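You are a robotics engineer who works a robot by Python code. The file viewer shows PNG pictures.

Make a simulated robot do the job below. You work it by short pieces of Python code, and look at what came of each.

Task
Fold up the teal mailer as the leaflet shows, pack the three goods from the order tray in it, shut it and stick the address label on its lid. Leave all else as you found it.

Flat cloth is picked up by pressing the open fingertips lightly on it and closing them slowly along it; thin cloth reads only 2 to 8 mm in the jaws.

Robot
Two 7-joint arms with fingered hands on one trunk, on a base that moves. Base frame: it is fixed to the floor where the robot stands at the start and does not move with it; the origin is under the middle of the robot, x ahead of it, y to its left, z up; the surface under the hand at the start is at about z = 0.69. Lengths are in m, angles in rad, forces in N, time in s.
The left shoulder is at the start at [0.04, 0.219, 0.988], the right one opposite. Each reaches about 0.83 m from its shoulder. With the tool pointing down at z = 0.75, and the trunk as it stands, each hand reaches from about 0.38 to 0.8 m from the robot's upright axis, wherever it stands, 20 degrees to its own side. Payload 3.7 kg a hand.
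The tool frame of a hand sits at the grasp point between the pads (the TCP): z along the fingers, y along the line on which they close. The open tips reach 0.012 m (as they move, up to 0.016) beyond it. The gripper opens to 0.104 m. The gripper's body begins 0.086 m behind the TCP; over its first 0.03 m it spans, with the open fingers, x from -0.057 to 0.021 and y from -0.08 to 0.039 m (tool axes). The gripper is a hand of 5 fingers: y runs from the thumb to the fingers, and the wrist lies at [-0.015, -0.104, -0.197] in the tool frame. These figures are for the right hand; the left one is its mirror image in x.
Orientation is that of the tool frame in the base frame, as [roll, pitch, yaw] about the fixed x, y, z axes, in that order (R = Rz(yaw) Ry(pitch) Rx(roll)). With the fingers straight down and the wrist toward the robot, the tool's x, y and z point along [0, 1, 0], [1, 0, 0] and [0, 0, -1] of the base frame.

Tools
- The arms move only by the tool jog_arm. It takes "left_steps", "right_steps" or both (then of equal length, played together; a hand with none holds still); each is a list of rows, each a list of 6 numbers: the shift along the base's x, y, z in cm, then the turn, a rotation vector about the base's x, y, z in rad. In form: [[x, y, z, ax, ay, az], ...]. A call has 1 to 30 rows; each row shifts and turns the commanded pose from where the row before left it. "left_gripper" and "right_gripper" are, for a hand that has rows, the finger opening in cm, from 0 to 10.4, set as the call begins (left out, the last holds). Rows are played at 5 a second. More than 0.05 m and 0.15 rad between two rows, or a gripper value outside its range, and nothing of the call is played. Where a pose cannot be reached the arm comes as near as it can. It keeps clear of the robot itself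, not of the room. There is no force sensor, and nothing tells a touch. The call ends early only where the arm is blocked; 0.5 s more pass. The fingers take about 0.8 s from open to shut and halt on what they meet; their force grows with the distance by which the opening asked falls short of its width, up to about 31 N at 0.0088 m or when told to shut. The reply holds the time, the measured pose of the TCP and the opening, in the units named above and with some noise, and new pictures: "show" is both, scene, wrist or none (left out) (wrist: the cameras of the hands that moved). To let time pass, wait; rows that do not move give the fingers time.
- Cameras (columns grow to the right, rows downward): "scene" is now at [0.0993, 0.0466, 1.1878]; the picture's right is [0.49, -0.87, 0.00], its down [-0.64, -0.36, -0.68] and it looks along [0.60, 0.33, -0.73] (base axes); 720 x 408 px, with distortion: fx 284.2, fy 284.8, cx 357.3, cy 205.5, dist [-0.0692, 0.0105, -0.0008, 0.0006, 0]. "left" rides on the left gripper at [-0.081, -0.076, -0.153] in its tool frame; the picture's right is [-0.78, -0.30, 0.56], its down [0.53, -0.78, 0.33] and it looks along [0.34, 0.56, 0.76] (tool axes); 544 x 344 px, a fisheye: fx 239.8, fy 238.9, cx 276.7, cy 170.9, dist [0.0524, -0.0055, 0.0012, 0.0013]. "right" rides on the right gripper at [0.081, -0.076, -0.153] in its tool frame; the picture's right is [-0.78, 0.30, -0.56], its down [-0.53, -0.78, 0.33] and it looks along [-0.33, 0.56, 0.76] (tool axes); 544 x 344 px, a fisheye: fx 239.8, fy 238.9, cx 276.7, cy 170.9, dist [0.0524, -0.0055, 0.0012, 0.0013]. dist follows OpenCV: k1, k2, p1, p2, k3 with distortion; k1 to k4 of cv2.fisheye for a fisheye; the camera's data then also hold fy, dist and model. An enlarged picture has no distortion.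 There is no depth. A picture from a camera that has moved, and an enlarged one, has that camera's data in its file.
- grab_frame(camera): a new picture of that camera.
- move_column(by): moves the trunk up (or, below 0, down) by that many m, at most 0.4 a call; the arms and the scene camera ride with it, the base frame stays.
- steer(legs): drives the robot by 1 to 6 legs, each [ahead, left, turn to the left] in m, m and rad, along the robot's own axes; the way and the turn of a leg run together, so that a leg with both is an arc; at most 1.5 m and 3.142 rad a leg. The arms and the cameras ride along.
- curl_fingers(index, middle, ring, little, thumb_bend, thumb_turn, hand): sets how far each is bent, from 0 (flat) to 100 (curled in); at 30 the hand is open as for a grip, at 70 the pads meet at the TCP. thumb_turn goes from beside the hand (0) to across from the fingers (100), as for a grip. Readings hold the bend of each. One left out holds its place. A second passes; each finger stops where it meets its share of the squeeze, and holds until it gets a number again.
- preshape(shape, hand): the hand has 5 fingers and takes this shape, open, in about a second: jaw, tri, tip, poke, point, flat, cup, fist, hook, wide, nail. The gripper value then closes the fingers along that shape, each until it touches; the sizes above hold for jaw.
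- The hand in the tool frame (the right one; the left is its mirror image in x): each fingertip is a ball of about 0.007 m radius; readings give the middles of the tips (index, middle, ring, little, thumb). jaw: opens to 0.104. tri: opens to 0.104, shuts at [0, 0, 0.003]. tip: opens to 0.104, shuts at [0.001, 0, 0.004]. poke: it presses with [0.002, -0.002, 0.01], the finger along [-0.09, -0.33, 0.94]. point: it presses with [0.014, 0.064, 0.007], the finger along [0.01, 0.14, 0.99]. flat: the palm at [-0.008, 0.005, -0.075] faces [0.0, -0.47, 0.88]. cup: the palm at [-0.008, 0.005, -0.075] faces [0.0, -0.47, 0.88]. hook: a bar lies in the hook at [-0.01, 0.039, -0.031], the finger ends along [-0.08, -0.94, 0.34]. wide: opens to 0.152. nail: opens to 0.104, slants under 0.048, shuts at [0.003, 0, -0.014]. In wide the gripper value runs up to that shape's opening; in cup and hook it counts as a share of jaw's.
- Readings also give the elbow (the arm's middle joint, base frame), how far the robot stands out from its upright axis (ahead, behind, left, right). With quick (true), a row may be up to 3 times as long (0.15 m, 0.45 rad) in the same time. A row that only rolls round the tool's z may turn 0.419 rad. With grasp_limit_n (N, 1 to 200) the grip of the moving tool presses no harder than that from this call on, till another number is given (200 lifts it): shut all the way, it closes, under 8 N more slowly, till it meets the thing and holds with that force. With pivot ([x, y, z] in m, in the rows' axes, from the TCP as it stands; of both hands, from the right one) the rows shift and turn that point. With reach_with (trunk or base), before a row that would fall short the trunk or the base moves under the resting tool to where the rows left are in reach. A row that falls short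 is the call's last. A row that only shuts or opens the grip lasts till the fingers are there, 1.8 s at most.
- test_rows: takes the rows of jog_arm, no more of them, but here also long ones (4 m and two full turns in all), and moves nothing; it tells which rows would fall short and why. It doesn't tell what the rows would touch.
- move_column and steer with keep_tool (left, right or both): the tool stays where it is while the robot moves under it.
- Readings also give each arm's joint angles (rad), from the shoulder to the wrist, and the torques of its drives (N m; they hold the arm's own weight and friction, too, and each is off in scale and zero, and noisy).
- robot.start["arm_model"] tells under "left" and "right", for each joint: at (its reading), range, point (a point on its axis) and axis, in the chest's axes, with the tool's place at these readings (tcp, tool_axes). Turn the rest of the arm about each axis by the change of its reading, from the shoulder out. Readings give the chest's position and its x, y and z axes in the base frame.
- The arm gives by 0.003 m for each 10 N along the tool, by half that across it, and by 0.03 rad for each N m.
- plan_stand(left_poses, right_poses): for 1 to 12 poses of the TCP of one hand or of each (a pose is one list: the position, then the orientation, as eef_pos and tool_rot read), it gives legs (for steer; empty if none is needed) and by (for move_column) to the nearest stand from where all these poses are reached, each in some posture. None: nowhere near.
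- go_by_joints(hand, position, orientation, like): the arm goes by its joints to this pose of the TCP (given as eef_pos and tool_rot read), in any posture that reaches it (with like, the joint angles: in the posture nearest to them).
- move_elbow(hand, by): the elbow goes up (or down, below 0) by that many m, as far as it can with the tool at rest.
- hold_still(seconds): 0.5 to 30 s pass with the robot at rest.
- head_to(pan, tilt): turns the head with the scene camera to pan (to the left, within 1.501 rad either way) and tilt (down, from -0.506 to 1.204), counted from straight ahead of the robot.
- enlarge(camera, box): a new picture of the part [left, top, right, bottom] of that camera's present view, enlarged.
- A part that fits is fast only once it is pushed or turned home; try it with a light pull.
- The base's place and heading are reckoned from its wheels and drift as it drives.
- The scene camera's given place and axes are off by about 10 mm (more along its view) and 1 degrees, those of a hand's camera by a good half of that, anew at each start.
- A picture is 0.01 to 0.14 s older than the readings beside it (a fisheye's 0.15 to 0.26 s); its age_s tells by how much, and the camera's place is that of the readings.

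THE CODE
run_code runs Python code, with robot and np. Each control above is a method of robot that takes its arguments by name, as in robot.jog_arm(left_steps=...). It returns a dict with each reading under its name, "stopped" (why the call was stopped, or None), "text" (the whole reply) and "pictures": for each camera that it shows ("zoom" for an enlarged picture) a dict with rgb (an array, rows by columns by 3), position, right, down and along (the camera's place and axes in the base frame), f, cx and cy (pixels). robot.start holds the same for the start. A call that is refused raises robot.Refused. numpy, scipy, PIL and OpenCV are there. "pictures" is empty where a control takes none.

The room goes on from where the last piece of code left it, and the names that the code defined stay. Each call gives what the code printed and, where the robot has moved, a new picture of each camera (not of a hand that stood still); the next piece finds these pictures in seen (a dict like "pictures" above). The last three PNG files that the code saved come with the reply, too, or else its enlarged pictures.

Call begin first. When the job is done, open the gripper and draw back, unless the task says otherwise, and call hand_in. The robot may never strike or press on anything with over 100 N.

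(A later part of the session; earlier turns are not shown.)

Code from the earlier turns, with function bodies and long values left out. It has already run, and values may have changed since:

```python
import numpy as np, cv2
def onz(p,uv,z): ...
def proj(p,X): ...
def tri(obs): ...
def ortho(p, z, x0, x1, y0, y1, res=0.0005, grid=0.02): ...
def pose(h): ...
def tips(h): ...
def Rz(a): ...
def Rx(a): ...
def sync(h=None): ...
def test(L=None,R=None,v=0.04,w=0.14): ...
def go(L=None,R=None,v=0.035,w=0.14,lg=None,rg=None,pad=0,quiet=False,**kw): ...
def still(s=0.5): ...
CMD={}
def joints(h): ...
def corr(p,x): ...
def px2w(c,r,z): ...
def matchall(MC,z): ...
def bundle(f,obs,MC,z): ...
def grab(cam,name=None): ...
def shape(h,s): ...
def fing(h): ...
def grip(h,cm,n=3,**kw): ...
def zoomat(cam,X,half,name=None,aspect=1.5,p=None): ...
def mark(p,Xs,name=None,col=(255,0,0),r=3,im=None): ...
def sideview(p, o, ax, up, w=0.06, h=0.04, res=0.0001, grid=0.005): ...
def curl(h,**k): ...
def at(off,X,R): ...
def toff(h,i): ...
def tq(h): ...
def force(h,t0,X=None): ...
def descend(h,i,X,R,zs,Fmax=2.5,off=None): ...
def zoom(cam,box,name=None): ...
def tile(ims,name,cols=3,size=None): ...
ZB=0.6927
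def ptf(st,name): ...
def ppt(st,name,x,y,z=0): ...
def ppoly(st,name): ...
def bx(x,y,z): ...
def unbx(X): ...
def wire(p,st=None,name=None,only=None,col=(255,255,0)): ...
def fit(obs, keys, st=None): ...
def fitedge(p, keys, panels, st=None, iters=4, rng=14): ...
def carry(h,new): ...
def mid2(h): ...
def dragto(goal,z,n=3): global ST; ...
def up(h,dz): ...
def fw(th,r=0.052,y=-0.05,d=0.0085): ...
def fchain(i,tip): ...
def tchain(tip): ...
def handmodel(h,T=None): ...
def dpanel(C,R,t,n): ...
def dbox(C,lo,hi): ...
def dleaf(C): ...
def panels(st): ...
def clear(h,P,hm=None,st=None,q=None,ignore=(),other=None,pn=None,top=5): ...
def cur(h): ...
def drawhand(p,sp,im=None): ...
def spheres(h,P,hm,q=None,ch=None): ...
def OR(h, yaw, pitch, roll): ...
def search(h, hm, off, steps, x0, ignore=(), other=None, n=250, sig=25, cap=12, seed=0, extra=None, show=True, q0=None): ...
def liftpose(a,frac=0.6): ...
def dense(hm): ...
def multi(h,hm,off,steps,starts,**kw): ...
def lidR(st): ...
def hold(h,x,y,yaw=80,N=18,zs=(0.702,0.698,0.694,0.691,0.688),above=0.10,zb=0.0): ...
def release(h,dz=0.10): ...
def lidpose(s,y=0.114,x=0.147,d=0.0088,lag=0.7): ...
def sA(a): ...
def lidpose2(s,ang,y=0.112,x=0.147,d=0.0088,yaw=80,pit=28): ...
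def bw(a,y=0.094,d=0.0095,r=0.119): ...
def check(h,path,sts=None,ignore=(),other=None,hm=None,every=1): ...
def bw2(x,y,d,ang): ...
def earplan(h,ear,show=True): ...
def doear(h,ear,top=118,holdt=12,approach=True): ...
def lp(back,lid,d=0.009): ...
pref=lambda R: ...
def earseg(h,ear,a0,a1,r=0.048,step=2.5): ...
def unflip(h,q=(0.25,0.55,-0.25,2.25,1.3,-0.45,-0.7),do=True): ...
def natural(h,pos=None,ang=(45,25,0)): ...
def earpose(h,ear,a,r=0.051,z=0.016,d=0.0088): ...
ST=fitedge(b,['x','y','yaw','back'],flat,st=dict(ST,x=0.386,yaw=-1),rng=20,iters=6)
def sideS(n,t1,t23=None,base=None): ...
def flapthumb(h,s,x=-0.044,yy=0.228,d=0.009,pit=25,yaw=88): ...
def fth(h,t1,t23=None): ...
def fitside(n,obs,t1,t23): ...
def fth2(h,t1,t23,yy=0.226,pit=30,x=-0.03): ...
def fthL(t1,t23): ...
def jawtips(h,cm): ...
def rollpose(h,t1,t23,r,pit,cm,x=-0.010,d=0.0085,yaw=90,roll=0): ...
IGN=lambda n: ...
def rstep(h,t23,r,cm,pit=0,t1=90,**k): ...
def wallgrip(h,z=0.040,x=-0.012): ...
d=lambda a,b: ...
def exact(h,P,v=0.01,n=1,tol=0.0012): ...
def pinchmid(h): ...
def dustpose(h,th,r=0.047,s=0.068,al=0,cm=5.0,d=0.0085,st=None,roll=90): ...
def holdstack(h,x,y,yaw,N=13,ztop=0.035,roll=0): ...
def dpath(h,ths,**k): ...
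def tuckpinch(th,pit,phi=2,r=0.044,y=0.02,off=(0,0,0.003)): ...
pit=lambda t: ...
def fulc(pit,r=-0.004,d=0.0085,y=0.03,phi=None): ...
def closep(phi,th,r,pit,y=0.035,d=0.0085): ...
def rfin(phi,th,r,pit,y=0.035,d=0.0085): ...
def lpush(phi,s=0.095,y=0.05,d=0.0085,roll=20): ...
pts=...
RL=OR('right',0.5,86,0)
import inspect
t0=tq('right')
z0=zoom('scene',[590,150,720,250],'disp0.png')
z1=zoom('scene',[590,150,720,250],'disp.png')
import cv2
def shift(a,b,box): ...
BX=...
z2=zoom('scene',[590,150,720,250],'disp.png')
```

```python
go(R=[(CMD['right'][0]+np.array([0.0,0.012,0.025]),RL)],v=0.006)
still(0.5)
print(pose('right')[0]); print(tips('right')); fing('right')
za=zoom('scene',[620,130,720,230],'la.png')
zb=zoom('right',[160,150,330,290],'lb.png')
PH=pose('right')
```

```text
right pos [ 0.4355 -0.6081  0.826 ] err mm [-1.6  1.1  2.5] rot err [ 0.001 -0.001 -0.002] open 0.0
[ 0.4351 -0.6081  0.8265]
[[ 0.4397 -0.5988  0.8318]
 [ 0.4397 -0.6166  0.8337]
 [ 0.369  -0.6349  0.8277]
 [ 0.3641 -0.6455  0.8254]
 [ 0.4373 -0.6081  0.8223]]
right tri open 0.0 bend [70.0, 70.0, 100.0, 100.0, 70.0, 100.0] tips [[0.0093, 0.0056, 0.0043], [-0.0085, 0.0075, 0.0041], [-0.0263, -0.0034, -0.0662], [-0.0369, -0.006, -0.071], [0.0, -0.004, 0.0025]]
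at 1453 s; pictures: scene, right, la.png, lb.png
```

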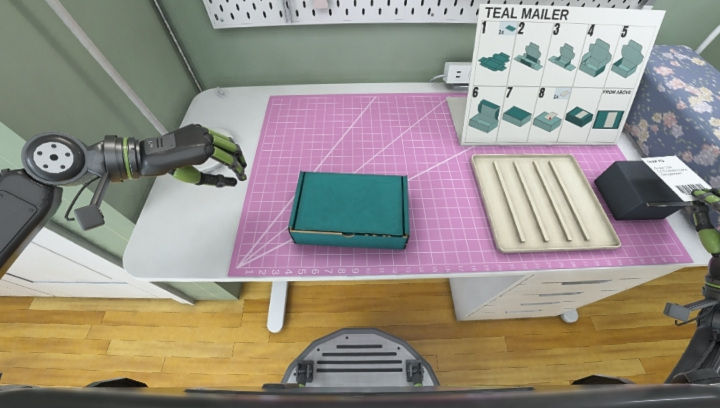

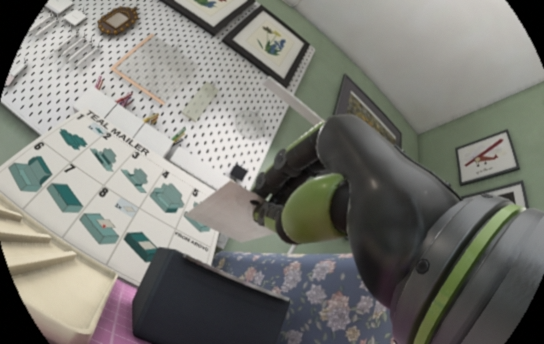

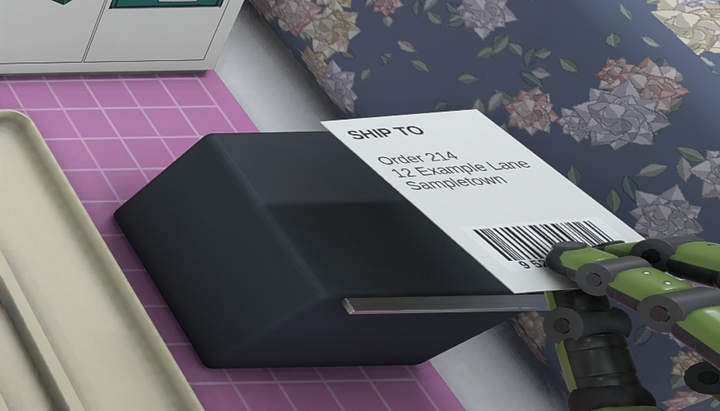

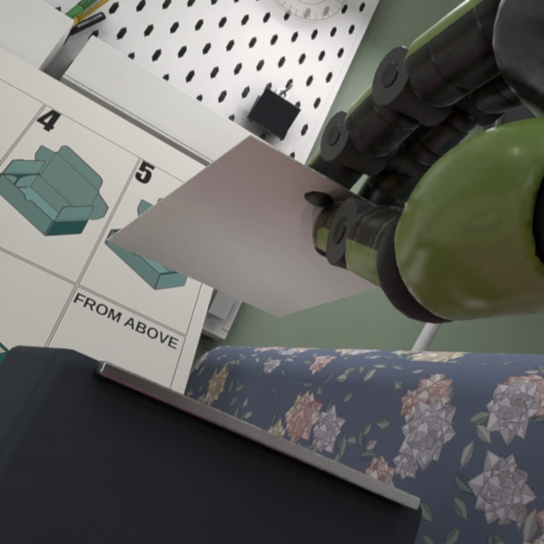

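```python
from scipy.optimize import least_squares
from scipy.spatial.transform import Rotation as Rot
LW,LL=0.0765,0.114
LC={'NL':np.array([0,LW/2,0]),'NR':np.array([0,-LW/2,0]),'FL':np.array([LL,LW/2,0]),'FR':np.array([LL,-LW/2,0])}
def labfit(obs,x0):
    def res(x):
        R=Rot.from_rotvec(x[3:6]); r=[]
        for p,d in obs:
            for k,uv in d.items():
                r+=list(np.ravel(proj(p,x[:3]+R.apply(LC[k])))-np.array(uv))
        return np.array(r)
    s=least_squares(res,x0,x_scale=[.001]*3+[.01]*3)
    print('res',np.round(s.fun,1))
    R=Rot.from_rotvec(s.x[3:6])
    print('near mid',s.x[:3],'rpy',np.round(R.as_euler('xyz',degrees=True),1))
    return s.x[:3],R
oa={'FL':(320,121),'FR':(475,110),'NL':(513,292)}
ob={'NL':(250,135),'FL':(108,240),'FR':(279,316)}
lp,lR=labfit([(za,oa),(zb,ob)],np.r_[0.43,-0.608,0.826,0,0.15,0])
lp2,lR2=labfit([(zb,ob)],np.r_[lp,lR.as_rotvec()])
for k in oa: print(k,tri([(za,oa[k]),(zb,ob[k])]))
print(PH[0])
```

```text
res [ 2.8 -0.7  3.8 -1.   4.5 -0.2 -3.8  1.4 -4.3  0.  -2.9  2.6]
near mid [ 0.4296 -0.6097  0.8245] rpy [-2.7  7.9  2.3]
res [ 0. -0.  0. -0.  0. -0.]
near mid [ 0.4318 -0.6109  0.8268] rpy [-3.3  8.2  2.1]
FL (array([ 0.541 , -0.5677,  0.807 ]), [0.0011646877761632391, 0.0011646877761633517])
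FR (array([ 0.5436, -0.6429,  0.8111]), [0.0013208241996381543, 0.0013208241996381963])
NL (array([ 0.4278, -0.5714,  0.8227]), [0.00109867314439153, 0.0010986731443913863])
[ 0.4351 -0.6081  0.8265]
at 1453 s; pictures: none, as the robot has not moved
```

```python
LT=(PH[1].inv().apply((lp+lp2)/2-PH[0]), PH[1].inv()*lR)
print(LT[0], LT[1].as_matrix())
def labW(P): 
    return {k:P[0]+P[1].apply(LT[0]+LT[1].apply(v)) for k,v in LC.items()}
for pit in (72,76,80):
    Rq=Rz(ST['yaw'])*OR('right',0,pit,0)
    path=[(np.array([0.46,-0.54,0.835]),OR('right',0,82,0)),(np.array([0.50,-0.42,0.835]),Rq),(np.array([0.50,-0.20,0.83]),Rq),(bx(-0.05,-0.02,0.13),Rq),(bx(-0.05,-0.02,0.089),Rq),(bx(-0.09,-0.02,0.089),Rq)]
    print(pit,test(R=path))
    print({k:np.round(unbx(v),4) for k,v in labW(path[3]).items()})
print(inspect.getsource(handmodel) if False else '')
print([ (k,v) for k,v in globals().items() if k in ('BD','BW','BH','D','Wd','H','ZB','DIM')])
```

```text
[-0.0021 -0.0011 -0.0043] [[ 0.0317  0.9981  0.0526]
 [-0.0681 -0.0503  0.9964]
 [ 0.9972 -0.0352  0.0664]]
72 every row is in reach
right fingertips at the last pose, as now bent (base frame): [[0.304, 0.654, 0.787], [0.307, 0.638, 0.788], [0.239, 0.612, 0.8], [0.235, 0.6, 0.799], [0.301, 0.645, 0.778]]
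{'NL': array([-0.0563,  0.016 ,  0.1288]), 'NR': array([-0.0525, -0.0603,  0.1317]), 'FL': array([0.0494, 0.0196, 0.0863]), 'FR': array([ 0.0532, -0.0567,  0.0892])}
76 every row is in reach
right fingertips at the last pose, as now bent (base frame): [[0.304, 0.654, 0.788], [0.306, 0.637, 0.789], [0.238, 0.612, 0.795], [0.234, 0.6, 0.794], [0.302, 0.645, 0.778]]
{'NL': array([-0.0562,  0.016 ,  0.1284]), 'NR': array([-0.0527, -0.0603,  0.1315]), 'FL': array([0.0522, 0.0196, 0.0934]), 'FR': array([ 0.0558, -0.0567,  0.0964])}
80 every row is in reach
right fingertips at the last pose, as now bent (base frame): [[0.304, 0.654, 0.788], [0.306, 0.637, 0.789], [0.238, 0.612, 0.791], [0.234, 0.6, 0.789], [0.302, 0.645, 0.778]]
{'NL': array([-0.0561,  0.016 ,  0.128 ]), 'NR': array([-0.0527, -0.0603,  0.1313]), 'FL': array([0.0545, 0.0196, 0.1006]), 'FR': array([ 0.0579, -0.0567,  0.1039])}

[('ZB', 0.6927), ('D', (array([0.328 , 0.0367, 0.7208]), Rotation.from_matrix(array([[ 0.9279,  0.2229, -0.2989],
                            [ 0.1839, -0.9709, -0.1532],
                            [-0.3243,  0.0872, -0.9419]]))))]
at 1453 s; pictures: scene
```

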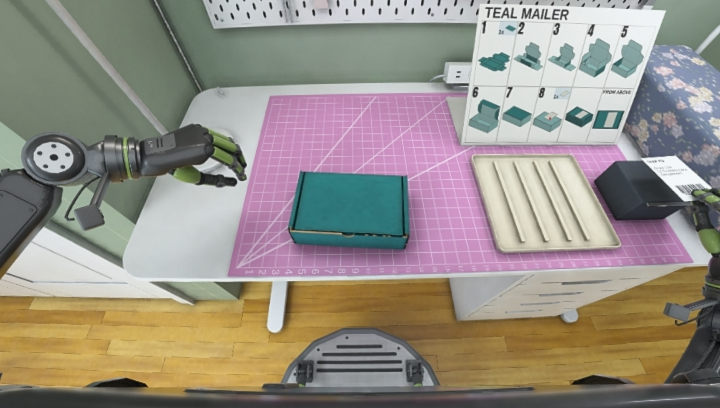

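```python
Rq=Rz(ST['yaw'])*OR('right',0,76,0)
path=[(np.array([0.46,-0.54,0.835]),OR('right',0,82,0)),(np.array([0.50,-0.42,0.835]),Rq),(np.array([0.50,-0.22,0.83]),Rq)]
assert test(R=path).startswith('every')
go(R=path,v=0.015,w=0.04)
fing('right'); print(joints('right'))
zoom('right',[160,150,330,290],'lb.png')
```

```text
right pos [ 0.4988 -0.219   0.8309] err mm [-1.2  1.   0.9] rot err [-0.004  0.003  0.005] open 0.0
right tri open 0.0 bend [70.0, 70.0, 100.0, 100.0, 70.0, 100.0] tips [[0.0093, 0.0056, 0.0043], [-0.0089, 0.0072, 0.0025], [-0.0263, -0.0034, -0.0662], [-0.0369, -0.006, -0.071], [0.0003, -0.0042, 0.0021]]
[-0.459 -0.138  0.087  2.255 -0.548  0.208  0.489]
at 1460 s; pictures: scene, right, lb.png
```

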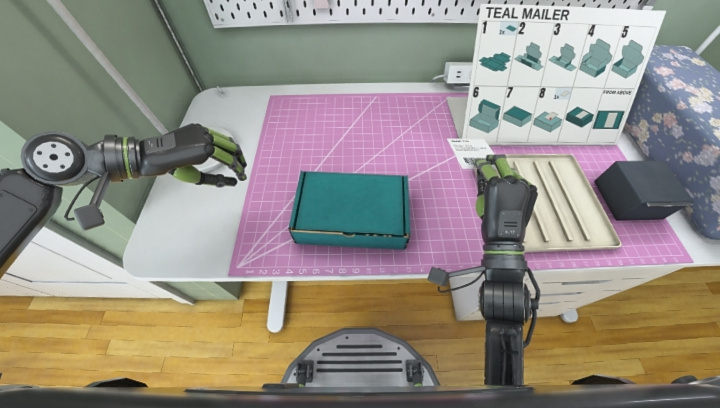

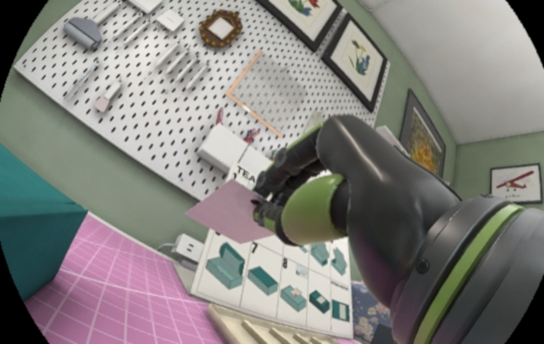

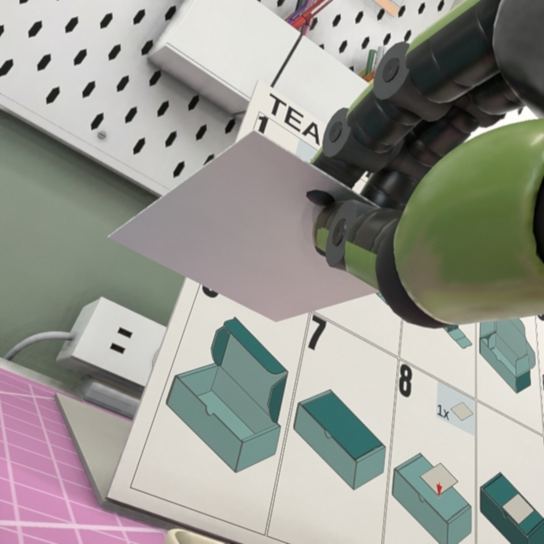

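```python
zbx=zoom('scene',[275,160,425,260],'box.png')
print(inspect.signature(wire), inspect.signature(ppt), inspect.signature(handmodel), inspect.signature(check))
o=ortho(zbx,ZB+0.062,0.40,0.57,-0.11,0.135,res=0.0003,grid=0.02)
print(type(o))
try:
    o.save('ob.png')
except Exception as e:
    print(e)
    from PIL import Image
    Image.fromarray(o).save('ob.png')
```

```text
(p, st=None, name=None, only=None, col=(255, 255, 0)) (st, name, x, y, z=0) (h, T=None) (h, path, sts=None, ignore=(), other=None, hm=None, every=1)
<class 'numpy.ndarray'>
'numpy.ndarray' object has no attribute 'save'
at 1460 s; pictures: box.png, ob.png
```

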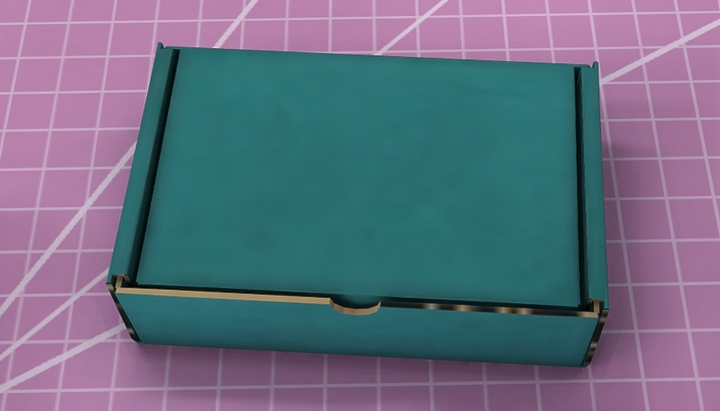

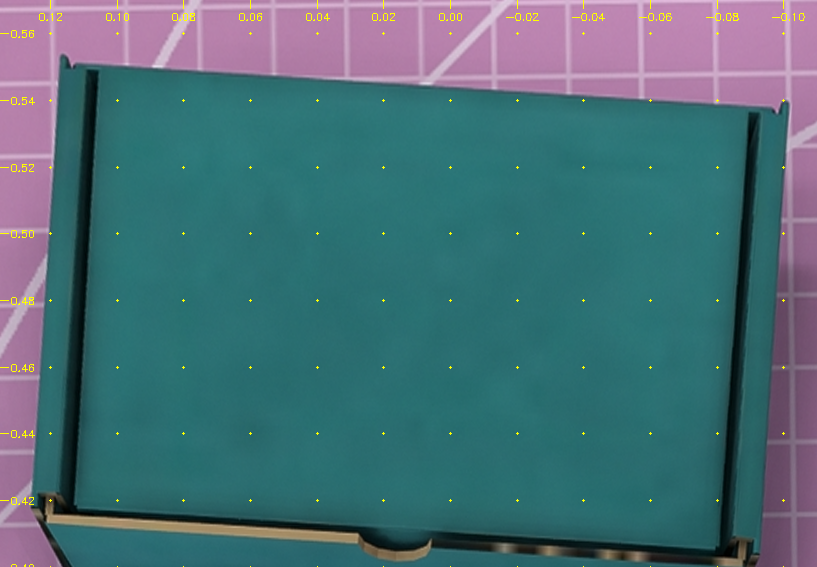

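```python
hm=handmodel('right')
print(type(hm), len(hm))
try:
    print(np.round(np.array(hm[0])[:60],4)); print(np.round(np.array(hm[1])[:60],4))
except Exception as e:
    print(e); print(hm)
print(pose('left')); fing('left'); print(joints('left'))
```

```text
<class 'tuple'> 3
[[ 0.012   0.034  -0.073 ]
 [ 0.0116  0.0318 -0.0598]
 [ 0.0111  0.0296 -0.0467]
 [ 0.0107  0.0275 -0.0335]
 [ 0.0107  0.0275 -0.0335]
 [ 0.0103  0.022  -0.0217]
 [ 0.0099  0.0165 -0.01  ]
 [ 0.0096  0.0111 -0.0028]
 [ 0.0093  0.0056  0.0043]
 [-0.008   0.036  -0.073 ]
 [-0.0081  0.036  -0.059 ]
 [-0.0083  0.0361 -0.045 ]
 [-0.0084  0.0361 -0.031 ]
 [-0.0084  0.0361 -0.031 ]
 [-0.0086  0.0291 -0.0194]
 [-0.0087  0.0222 -0.0078]
 [-0.0088  0.0147 -0.0027]
 [-0.0089  0.0072  0.0025]
 [-0.026   0.034  -0.075 ]
 [-0.026   0.0289 -0.0627]
 [-0.0261  0.0239 -0.0503]
 [-0.0261  0.0188 -0.038 ]
 [-0.0261  0.0188 -0.038 ]
 [-0.0262  0.0069 -0.0432]
 [-0.0262 -0.005  -0.0484]
 [-0.0263 -0.0042 -0.0573]
 [-0.0263 -0.0034 -0.0662]
 [-0.043   0.028  -0.08  ]
 [-0.0421  0.0245 -0.0696]
 [-0.0411  0.021  -0.0592]
 [-0.0402  0.0174 -0.0487]
 [-0.0402  0.0174 -0.0487]
 [-0.0393  0.0068 -0.0514]
 [-0.0383 -0.0039 -0.0541]
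 [-0.0376 -0.005  -0.0626]
 [-0.0369 -0.006  -0.071 ]
 [ 0.008  -0.03   -0.098 ]
 [ 0.0069 -0.0314 -0.0821]
 [ 0.0058 -0.0329 -0.0662]
 [ 0.0047 -0.0343 -0.0503]
 [ 0.0047 -0.0343 -0.0503]
 [ 0.0037 -0.0312 -0.0381]
 [ 0.0028 -0.0281 -0.0258]
 [ 0.0019 -0.025  -0.0136]
 [ 0.0011 -0.0146 -0.0057]
 [ 0.0003 -0.0042  0.0021]
 [ 0.004   0.02   -0.084 ]
 [ 0.0024  0.003  -0.0925]
 [ 0.0009 -0.014  -0.101 ]
 [-0.0007 -0.031  -0.1095]
 [-0.0022 -0.048  -0.118 ]
 [-0.018   0.02   -0.084 ]
 [-0.0179  0.003  -0.0925]
 [-0.0178 -0.014  -0.101 ]
 [-0.0177 -0.031  -0.1095]
 [-0.0176 -0.048  -0.118 ]
 [-0.04    0.02   -0.084 ]
 [-0.0382  0.003  -0.0925]
 [-0.0365 -0.014  -0.101 ]
 [-0.0347 -0.031  -0.1095]]
[0.01   0.0097 0.0093 0.009  0.009  0.0085 0.008  0.0075 0.0075 0.01   0.0097 0.0093 0.009  0.009  0.0085 0.008  0.0075 0.0075 0.01   0.0097 0.0093 0.009
 0.009  0.0085 0.008  0.0075 0.0075 0.01   0.0097 0.0093 0.009  0.009  0.0085 0.008  0.0075 0.0075 0.017  0.016  0.015  0.014  0.011  0.0105 0.01   0.0095
 0.008  0.0075 0.016  0.0185 0.021  0.0235 0.026  0.016  0.0185 0.021  0.0235 0.026  0.016  0.0185 0.021  0.0235]
(array([0.4812, 0.2095, 0.8297]), Rotation.from_matrix(array([[ 0.9052,  0.3754,  0.1994],
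                            [ 0.425 , -0.7972, -0.4288],
                            [-0.002 ,  0.4729, -0.8811]])))
left jaw open 0.007 bend [69.0, 68.0, 68.0, 68.0, 67.0, 100.0] tips [[-0.0063, 0.0096, 0.0041], [0.0108, 0.0097, 0.0037], [0.0281, 0.0105, -0.0002], [0.0419, 0.0122, -0.0118], [-0.0002, -0.0109, 0.003]]
[ 0.161  1.173 -0.157  2.056  1.986 -0.869 -0.838]
at 1460 s; pictures: none, as the robot has not moved
```

```python
X,e=tri([(za,(561,325)),(zb,(340,229))]); print(X,e,PH[1].inv().apply(X-PH[0]))
X,e=tri([(za,(592,279)),(zb,(335,135))]); print('index dip',X,e,PH[1].inv().apply(X-PH[0]))
X,e=tri([(za,(661,313)),(zb,(393,72))]); print('index pip',X,e,PH[1].inv().apply(X-PH[0]))
# intersect wrist rays with the thumb's plane (tool x = const) for the outline of its back
def ray_tool(p,uv,xt):
    a=onz(p,uv,PH[0][2]+0.05); a=np.array(a); o=np.array(p['position'])
    return None
import matplotlib
pts=[PH[0]+PH[1].apply(v) for v in hm[0][36:46]]
mark(zb,pts,'mk.png')
```

```text
[ 0.4187 -0.5996  0.8099] [0.0011121833501624805, 0.0011121833501625945] [ 0.0087 -0.0177 -0.0151]
index dip [ 0.4262 -0.5913  0.8346] [0.0012260718029501552, 0.0012260718029501148] [ 0.017   0.0074 -0.0092]
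index pip [ 0.4024 -0.5899  0.8453] [0.0012037031133240283, 0.001203703113324203] [ 0.0185  0.0165 -0.0337]
Traceback (most recent call last):
  File "code238", line 8, in <module>
    import matplotlib
ModuleNotFoundError: No module named 'matplotlib'
at 1460 s; pictures: none, as the robot has not moved
```

```python
Rq=Rz(ST['yaw']-2.0)*Rx(2.5)*OR('right',0,76,0)
print(np.round((Rz(-ST['yaw'])*Rq*LT[1]).as_euler('xyz',degrees=True),1))
path=[(np.array([0.48,-0.14,0.828]),Rq),(bx(-0.048,-0.02,0.128),Rq)]
t=test(R=path+[(bx(-0.048,-0.02,0.088),Rq),(bx(-0.085,-0.02,0.088),Rq)]); print(t)
assert t.startswith('every')
go(R=path,v=0.012,w=0.04)
still(0.5); fing('right'); print(joints('right'))
za=zoom('scene',[275,150,425,260],'la.png')
zb=zoom('right',[160,150,330,290],'lb.png')
PH=pose('right')
```

```text
[ 0.2 17.8  0.7]
every row is in reach
right fingertips at the last pose, as now bent (base frame): [[0.31, 0.654, 0.786], [0.311, 0.636, 0.787], [0.243, 0.614, 0.792], [0.238, 0.602, 0.791], [0.306, 0.646, 0.777]]
right pos [ 0.4282 -0.0035  0.8199] err mm [-1.8  1.4 -0.8] rot err [-0.001  0.003 -0.003] open 0.0
right tri open 0.0 bend [70.0, 70.0, 100.0, 100.0, 70.0, 100.0] tips [[0.0105, 0.0057, 0.0035], [-0.0079, 0.0071, 0.0034], [-0.0263, -0.0034, -0.0662], [-0.0369, -0.006, -0.071], [0.0003, -0.0042, 0.0021]]
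[-0.318  0.052 -0.941  2.033  1.007  0.949 -1.52 ]
at 1466 s; pictures: scene, right, la.png, lb.png
```

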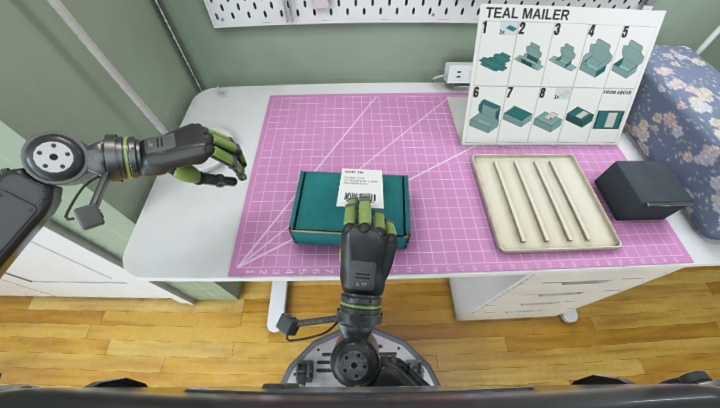

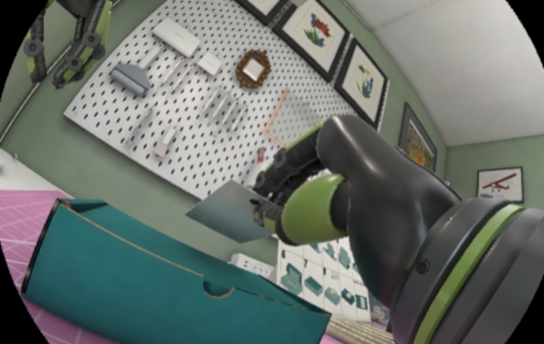

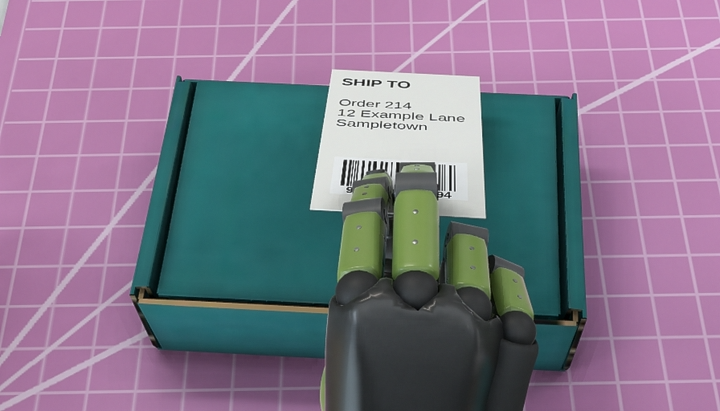

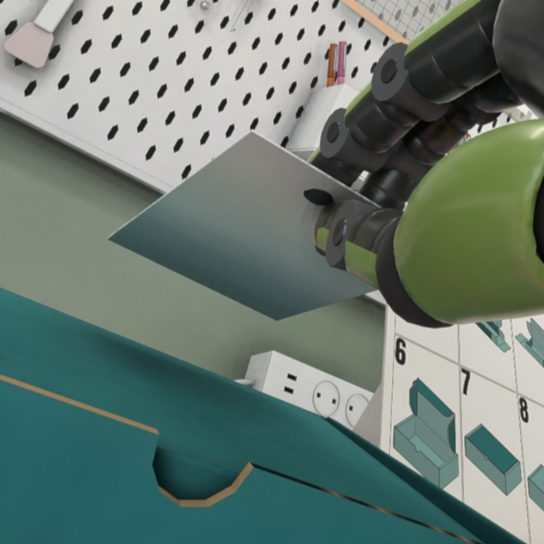

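```python
oa={'FL':(332,69.5),'FR':(479,76.5),'NL':(310,210),'NR':(485.5,218)}
ob={'NL':(252,130),'FL':(108,238),'FR':(277,320)}
x0=np.r_[labW(PH)['NL']*0.5+labW(PH)['NR']*0.5,(PH[1]*LT[1]).as_rotvec()]
lp,lR=labfit([(za,oa),(zb,ob)],x0)
lp1,lR1=labfit([(za,oa)],x0)
lp2,lR2=labfit([(zb,ob)],x0)
for a,b in ((lp,lR),(lp1,lR1),(lp2,lR2)):
    print({k:np.round(unbx(a+b.apply(v)),4) for k,v in LC.items()})
print({k:np.round(unbx(v),4) for k,v in labW(PH).items()})
shape('left','poke'); fing('left'); print(tips('left'))
for yaw in (60,70,80,90):
  for pit in (25,35):
    Rl=OR('left',yaw,pit,0)
    off=toff('left',0)
    pth=[at(off,bx(0.048,0.08,0.125),Rl),at(off,bx(0.048,-0.02,0.10),Rl),at(off,bx(0.048,-0.02,0.068),Rl),at(off,bx(-0.045,-0.045,0.068),Rl),at(off,bx(0.045,-0.045,0.068),Rl)]
    print(yaw,pit,test(L=pth)[:150].replace('\n',' | '))
```

```text
res [ 0.7 -0.3  2.8 -0.2  0.4  0.4  2.9  1.3 -1.1 -1.2 -3.2 -0.7  0.4 -0.3]
near mid [ 0.4202 -0.0037  0.8218] rpy [ 1.  18.2 -2.9]
res [-0.1  0.2  0.1 -0.2  0.1 -0.2 -0.1  0.2]
near mid [ 0.4242 -0.0031  0.8161] rpy [ 0.9 17.9 -2.8]
res [-0. -0. -0. -0. -0. -0.]
near mid [ 0.425  -0.0057  0.8227] rpy [ 1.4 18.6 -2.9]
{'NL': array([-0.0582,  0.0187,  0.1297]), 'NR': array([-0.0575, -0.0577,  0.1284]), 'FL': array([0.0501, 0.0203, 0.0942]), 'FR': array([ 0.0508, -0.0562,  0.0929])}
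{'NL': array([-0.0543,  0.0196,  0.124 ]), 'NR': array([-0.0535, -0.0569,  0.1228]), 'FL': array([0.0542, 0.0213, 0.0889]), 'FR': array([ 0.055 , -0.0551,  0.0878])}
{'NL': array([-0.0532,  0.0171,  0.1308]), 'NR': array([-0.0528, -0.0594,  0.1291]), 'FL': array([0.0549, 0.0184, 0.0945]), 'FR': array([ 0.0553, -0.058 ,  0.0928])}
{'NL': array([-0.0544,  0.0175,  0.1277]), 'NR': array([-0.0535, -0.059 ,  0.1276]), 'FL': array([0.0541, 0.0188, 0.0926]), 'FR': array([ 0.055 , -0.0577,  0.0926])}
left poke open 0.0 bend [70.0, 90.0, 93.0, 92.0, 100.0, 95.0] tips [[-0.0016, 0.0033, 0.0037], [0.0085, -0.0045, -0.0414], [0.0245, -0.0064, -0.0527], [0.0375, -0.008, -0.0555], [-0.011, 0.0006, -0.0379]]
left poke open 0.0 bend [70.0, 90.0, 93.0, 92.0, 100.0, 95.0] tips [[-0.0016, 0.0033, 0.0037], [0.0085, -0.0045, -0.0414], [0.0245, -0.0064, -0.0527], [0.0375, -0.008, -0.0555], [-0.011, 0.0006, -0.0379]]
[[0.4816 0.2048 0.8279]
 [0.4788 0.2346 0.8639]
 [0.4903 0.2478 0.873 ]
 [0.5009 0.2558 0.8746]
 [0.4638 0.2207 0.8633]]
60 25 every row is in reach | left fingertips at the last pose, as now bent (base frame): [[0.438, 0.635, 0.76], [0.431, 0.662, 0.798], [0.438, 0.678, 0.806],
60 35 every row is in reach | left fingertips at the last pose, as now bent (base frame): [[0.439, 0.635, 0.76], [0.427, 0.666, 0.793], [0.433, 0.683, 0.8], [
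70 25 every row is in reach | left fingertips at the last pose, as now bent (base frame): [[0.438, 0.635, 0.76], [0.435, 0.662, 0.798], [0.445, 0.677, 0.806],
70 35 every row is in reach | left fingertips at the last pose, as now bent (base frame): [[0.439, 0.635, 0.76], [0.432, 0.668, 0.793], [0.442, 0.683, 0.8], [
80 25 every row is in reach | left fingertips at the last pose, as now bent (base frame): [[0.438, 0.635, 0.76], [0.44, 0.663, 0.798], [0.453, 0.675, 0.806], 
80 35 every row is in reach | left fingertips at the last pose, as now bent (base frame): [[0.438, 0.635, 0.76], [0.438, 0.668, 0.793], [0.45, 0.682, 0.8], [0
90 25 every row is in reach | left fingertips at the last pose, as now bent (base frame): [[0.439, 0.635, 0.76], [0.445, 0.662, 0.798], [0.46, 0.672, 0.806], 
90 35 every row is in reach | left fingertips at the last pose, as now bent (base frame): [[0.438, 0.635, 0.76], [0.444, 0.668, 0.793], [0.458, 0.68, 0.8], [0
at 1468 s; pictures: scene, left
```

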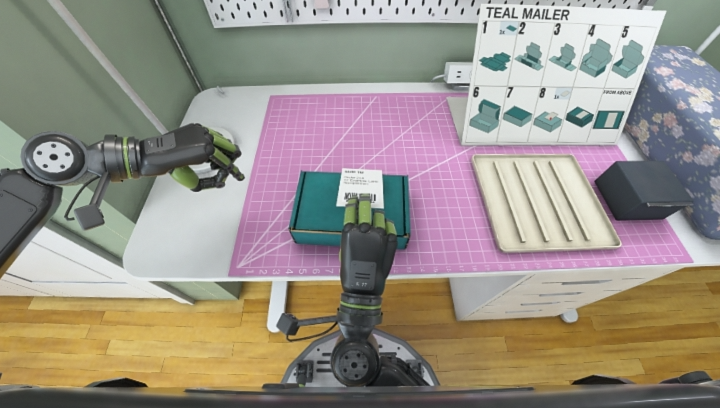

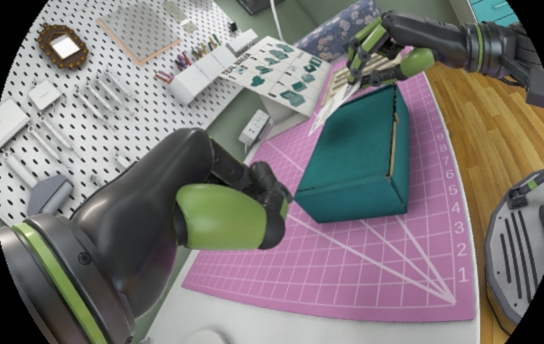

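```python
sync()
Rl=OR('left',80,28,0); lo=toff('left',0)
pth=[at(lo,bx(0.048,0.075,0.115),Rl)]
assert test(L=pth).startswith('every')
go(L=pth,v=0.02)
Rq2=Rz(-0.8)*Rx(-1.0)*Rq
go(R=[(bx(-0.0485,-0.020,0.1035),Rq2)],v=0.005)
still(0.5)
print(unbx(pose('right')[0])); print({k:np.round(unbx(v),4) for k,v in labW(pose('right')).items()})
za=zoom('scene',[275,150,425,260],'la.png')
zb=zoom('right',[140,150,330,300],'lb.png')
zl=zoomat('left',bx(-0.01,-0.0,0.07),90,'ll.png')
```

```text
left pos [0.5339 0.0893 0.8111] err mm [1.2 0.7 1.7] rot err [ 0.005 -0.003 -0.001] open 0.0
right pos [ 0.4316 -0.0035  0.795 ] err mm [ 2.1  1.3 -1.2] rot err [-0.004  0.     0.   ] open 0.0
[-0.0465 -0.0187  0.102 ]
{'NL': array([-0.051 ,  0.0176,  0.1012]), 'NR': array([-0.0512, -0.0589,  0.1026]), 'FL': array([0.0575, 0.0167, 0.0663]), 'FR': array([ 0.0574, -0.0598,  0.0676])}
at 1473 s; pictures: scene, right, left, la.png, lb.png, ll.png
```

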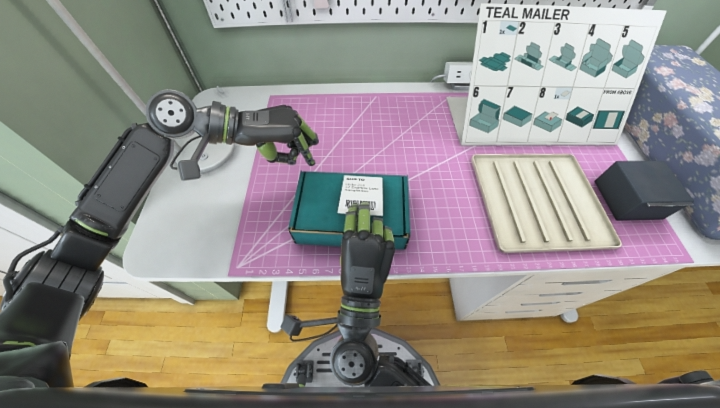

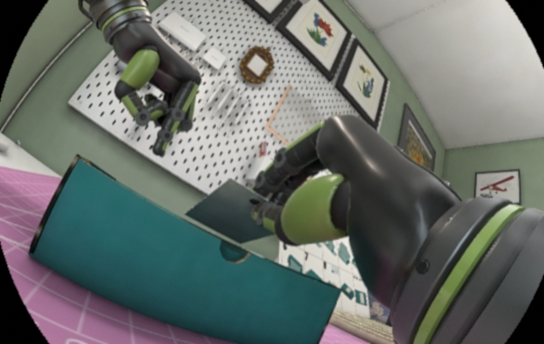

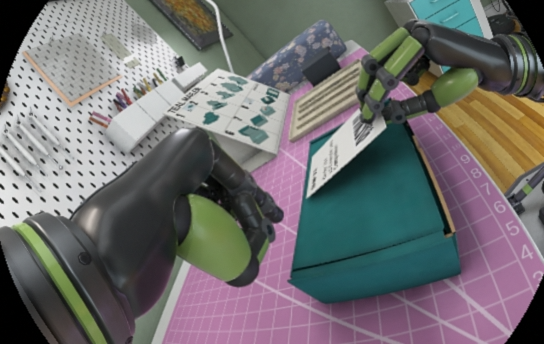

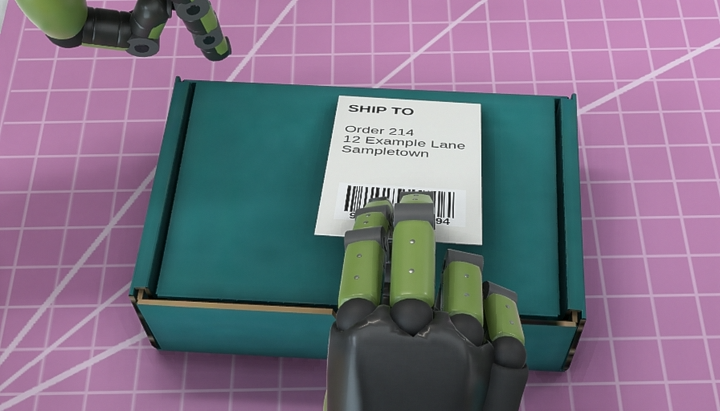

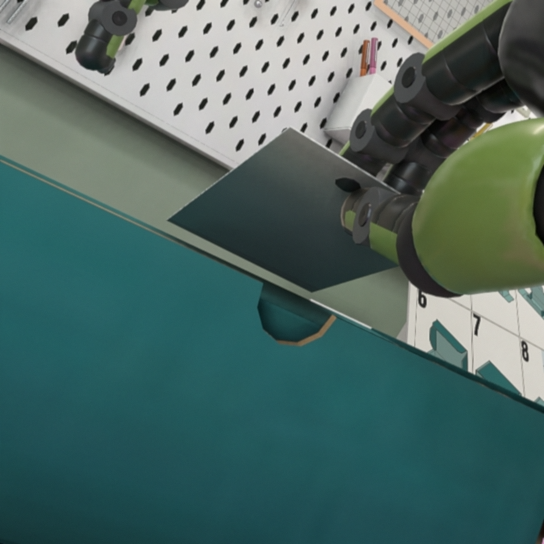

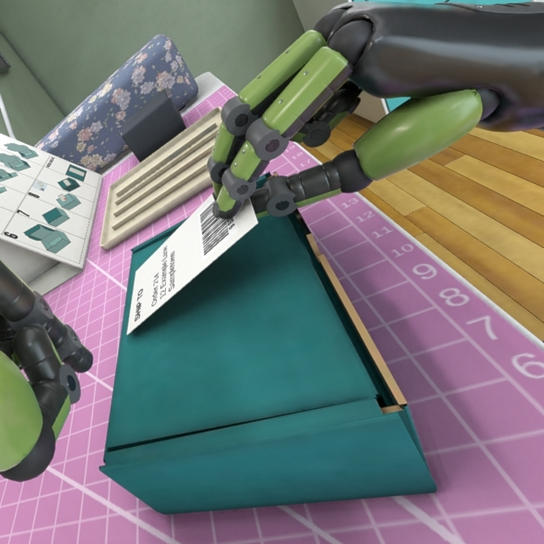

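```python
for z in (0.064,0.067):
    print(z,[np.round(unbx(onz(za,uv,ZB+z)),4) for uv in ((339,95),(481,102.5))])
print('lid back corners',[np.round(unbx(onz(za,uv,ZB+0.062)),4) for uv in ((197,82),(555,96),(160,294),(560,316))])
c=CMD['right'][0]
go(R=[(c+np.array([-0.002,0.0005,-0.004]),Rq2)],v=0.002)
go(R=[(CMD['right'][0]+np.array([-0.0015,0.0,-0.006]),Rq2)],v=0.002)
still(0.5)
print(unbx(pose('right')[0])); fing('right')
za=zoom('scene',[275,150,425,260],'la.png')
zb=zoom('right',[140,150,330,300],'lb.png')
zl=zoomat('left',bx(-0.01,-0.01,0.07),70,'ll.png')
```

```text
0.064 [array([[0.0577, 0.0185, 0.064 ]]), array([[ 0.0569, -0.0582,  0.064 ]])]
0.067 [array([[0.0553, 0.0182, 0.067 ]]), array([[ 0.0545, -0.058 ,  0.067 ]])]
lid back corners [array([[0.0639, 0.0972, 0.062 ]]), array([[ 0.0651, -0.0983,  0.062 ]]), array([[-0.067 ,  0.0946,  0.062 ]]), array([[-0.0678, -0.0973,  0.062 ]])]
right pos [ 0.4298 -0.0046  0.7907] err mm [ 2.3 -0.3 -1.5] rot err [-0.002  0.001  0.002] open 0.0
right pos [ 0.4269 -0.0045  0.7859] err mm [ 0.9 -0.2 -0.3] rot err [-0.002 -0.001  0.004] open 0.0
[-0.0512 -0.0197  0.093 ]
right tri open 0.0 bend [70.0, 70.0, 100.0, 100.0, 70.0, 100.0] tips [[0.0105, 0.0057, 0.0035], [-0.0079, 0.0071, 0.0034], [-0.0263, -0.0034, -0.0662], [-0.0369, -0.006, -0.071], [0.0013, -0.0031, 0.002]]
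at 1475 s; pictures: scene, right, la.png, lb.png, ll.png
```

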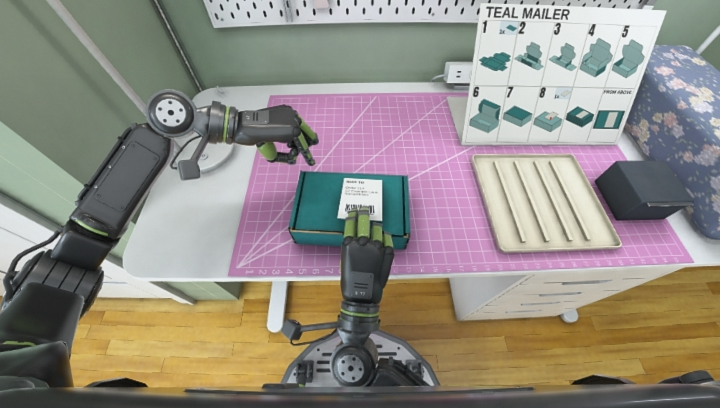

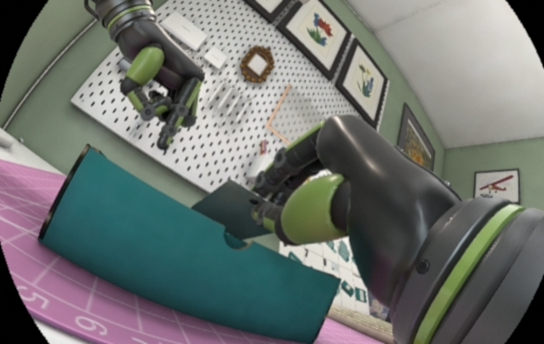

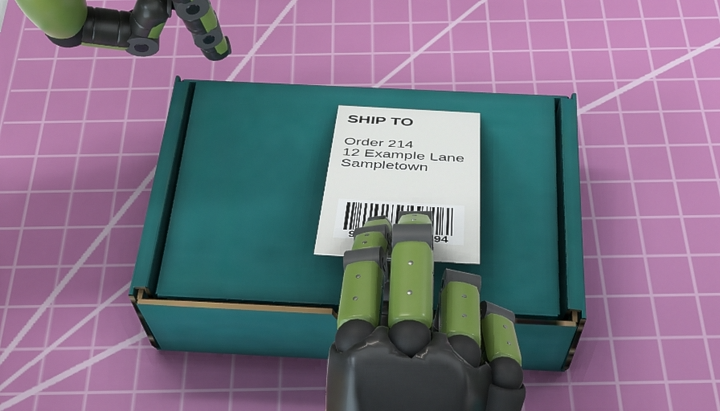

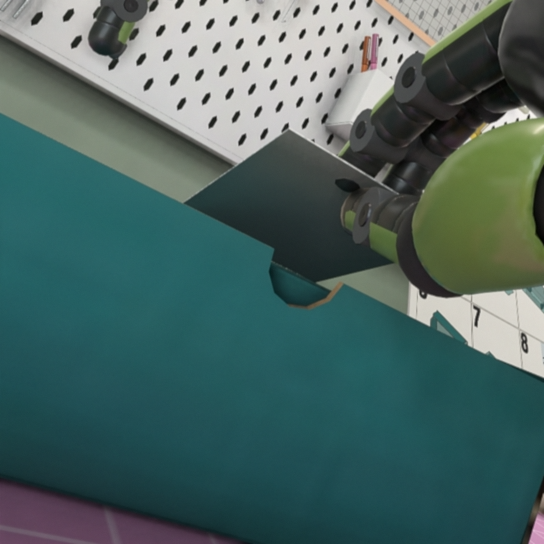

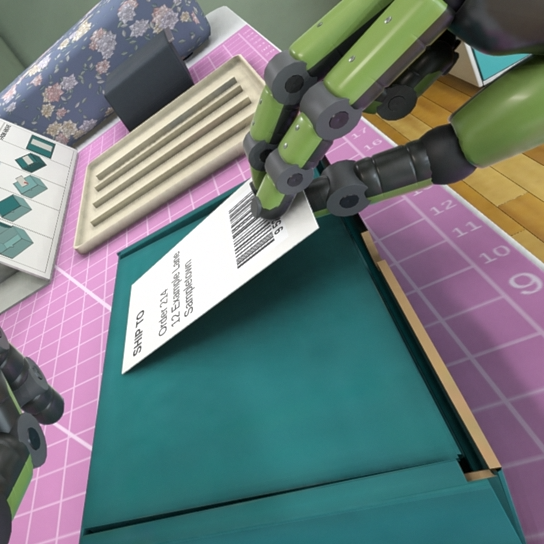

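```python
print([np.round(unbx(onz(za,uv,ZB+0.062)),4) for uv in ((338.5,105),(480,112.5))])
oa={'FL':(338.5,105),'FR':(480,112.5),'NL':(314,255),'NR':(480,264.5)}
PH=pose('right')
x0=np.r_[labW(PH)['NL']*0.5+labW(PH)['NR']*0.5,(PH[1]*LT[1]).as_rotvec()]
lp1,lR1=labfit([(za,oa)],x0)
print({k:np.round(unbx(lp1+lR1.apply(v)),4) for k,v in LC.items()})
pth=[at(lo,bx(0.046,0.02,0.10),Rl),at(lo,bx(0.046,-0.0195,0.086),Rl)]
assert test(L=pth).startswith('every')
go(L=pth,v=0.012)
still(0.5)
print(unbx(tips('left')[0]))
za=zoom('scene',[275,150,425,260],'la.png')
zl=zoomat('left',bx(0.0,-0.02,0.07),110,'ll.png')
```

```text
[array([[0.0522, 0.0184, 0.062 ]]), array([[ 0.0514, -0.0578,  0.062 ]])]
res [-0.1  0.   0.1 -0.   0.1 -0.  -0.   0. ]
near mid [ 0.4207 -0.0033  0.7824] rpy [ 0.2 14.8 -4. ]
{'NL': array([-0.0572,  0.0193,  0.0899]), 'NR': array([-0.0577, -0.0572,  0.0896]), 'FL': array([0.0531, 0.0186, 0.0608]), 'FR': array([ 0.0525, -0.0579,  0.0606])}
left pos [ 0.5274 -0.0067  0.7812] err mm [ 2.8 -1.2  0.8] rot err [ 0.006 -0.004  0.   ] open 0.0
[ 0.0468 -0.0182  0.0871]
at 1478 s; pictures: scene, left, la.png, ll.png
```

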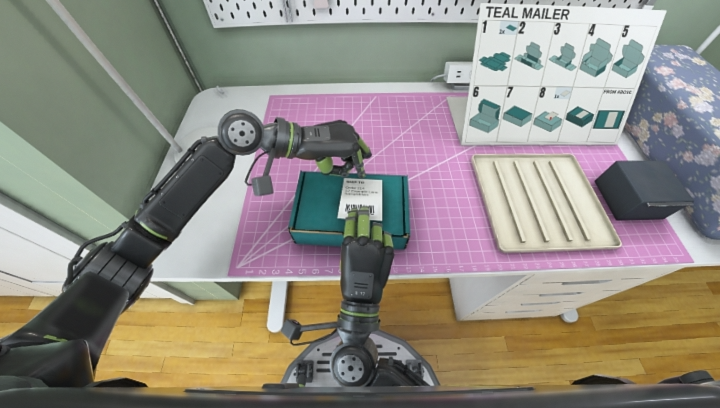

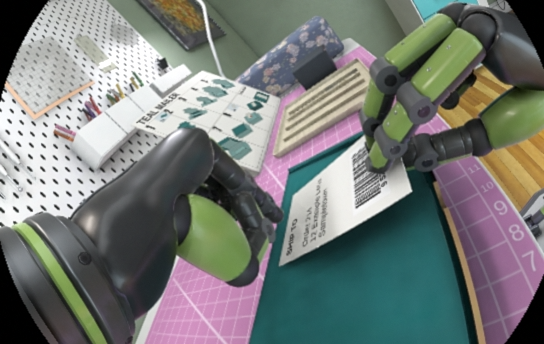

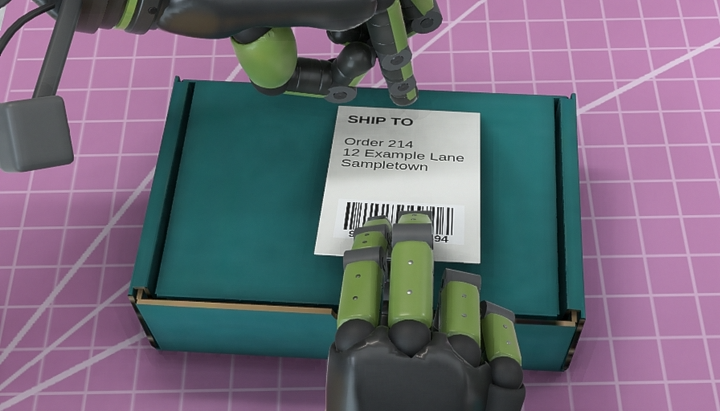

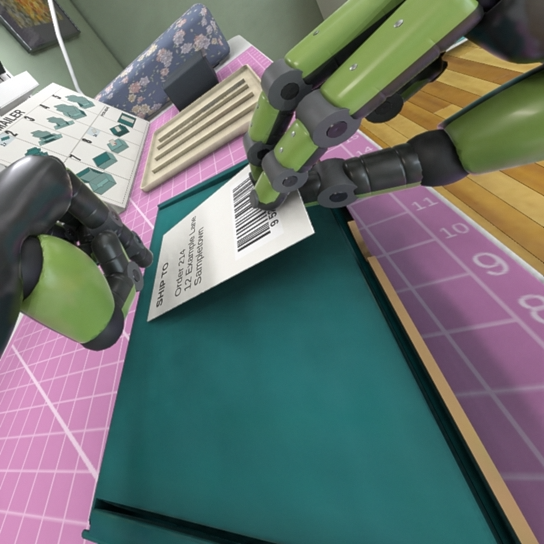

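```python
t0=tq('right')
go(R=[(CMD['right'][0]+np.array([0.004,0.0,-0.002]),Rq2)],v=0.001)
still(0.5)
print(unbx(pose('right')[0]),force('right',t0))
zn=zoom('scene',[275,150,425,260],'la.png')
print(shift(za,zn,(340,110,480,190)),shift(za,zn,(120,250,220,360)))
zl=zoomat('left',bx(0.0,-0.02,0.07),110,'ll.png')
```

```text
right pos [ 0.4321 -0.0028  0.7843] err mm [2.1 1.6 0.1] rot err [-0.003 -0.     0.003] open 0.0
[-0.0461 -0.018   0.0921] [0.4691 0.4708 0.3194]
[ 0.1 -7.2] [-0. -0.]
at 1481 s; pictures: scene, right, la.png, ll.png
```

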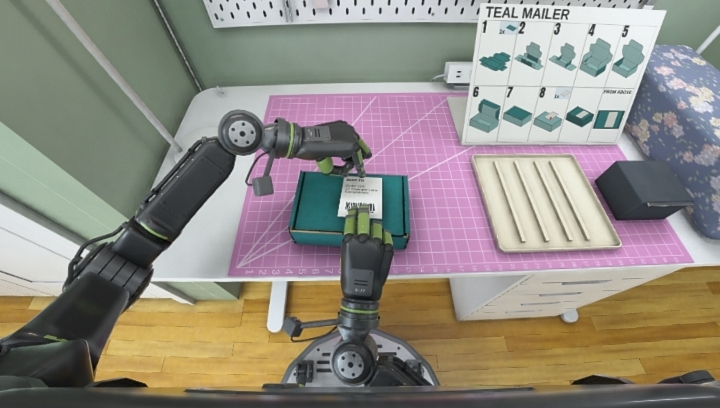

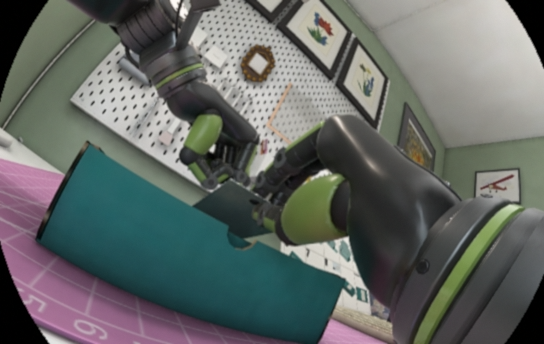

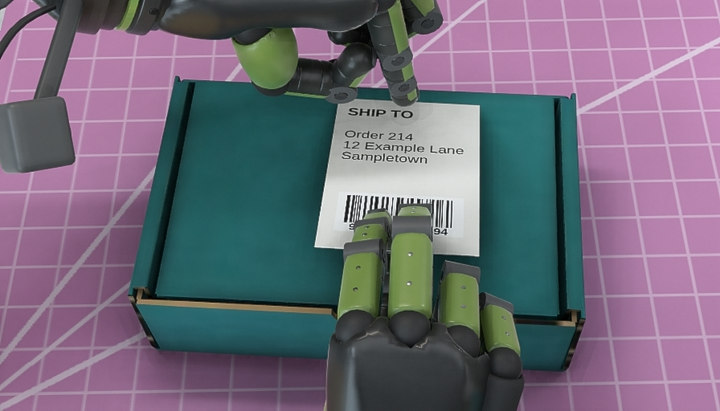

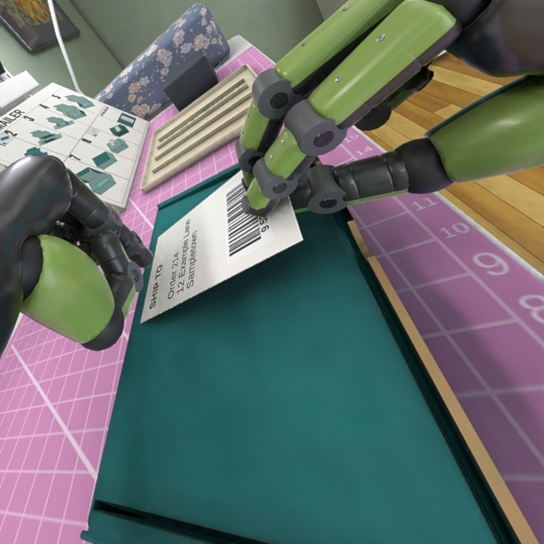

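```python
go(L=[at(lo,bx(0.0485,-0.020,0.079),Rl)],v=0.002,quiet=True)
tl=tq('left')
print(unbx(tips('left')[0]))
for z in (0.076,0.074,0.0725,0.071,0.0695):
    go(L=[at(lo,bx(0.0485,-0.020,z),Rl)],v=0.0015,quiet=True)
    f=force('left',tl)
    print(z,np.round(unbx(tips('left')[0]),4),np.round(f,1),np.round(toff('left',0),4))
    if f[2]>3.5: break
zn=zoom('scene',[275,150,425,260],'la.png')
zl=zoomat('left',bx(0.0,-0.02,0.07),110,'ll.png')
```

```text
[ 0.0472 -0.0168  0.0803]
0.076 [ 0.0478 -0.0168  0.0756] [-0.1  0.2  0.1] [-0.0029  0.0012  0.0024]
0.074 [ 0.0486 -0.018   0.0738] [-0.   0.8  1.7] [-0.0016  0.0005  0.0028]
0.0725 [ 0.0485 -0.0177  0.0735] [ 0.2 -0.6  3.8] [-0.0016  0.0005  0.0028]
at 1484 s; pictures: scene, left, la.png, ll.png
```

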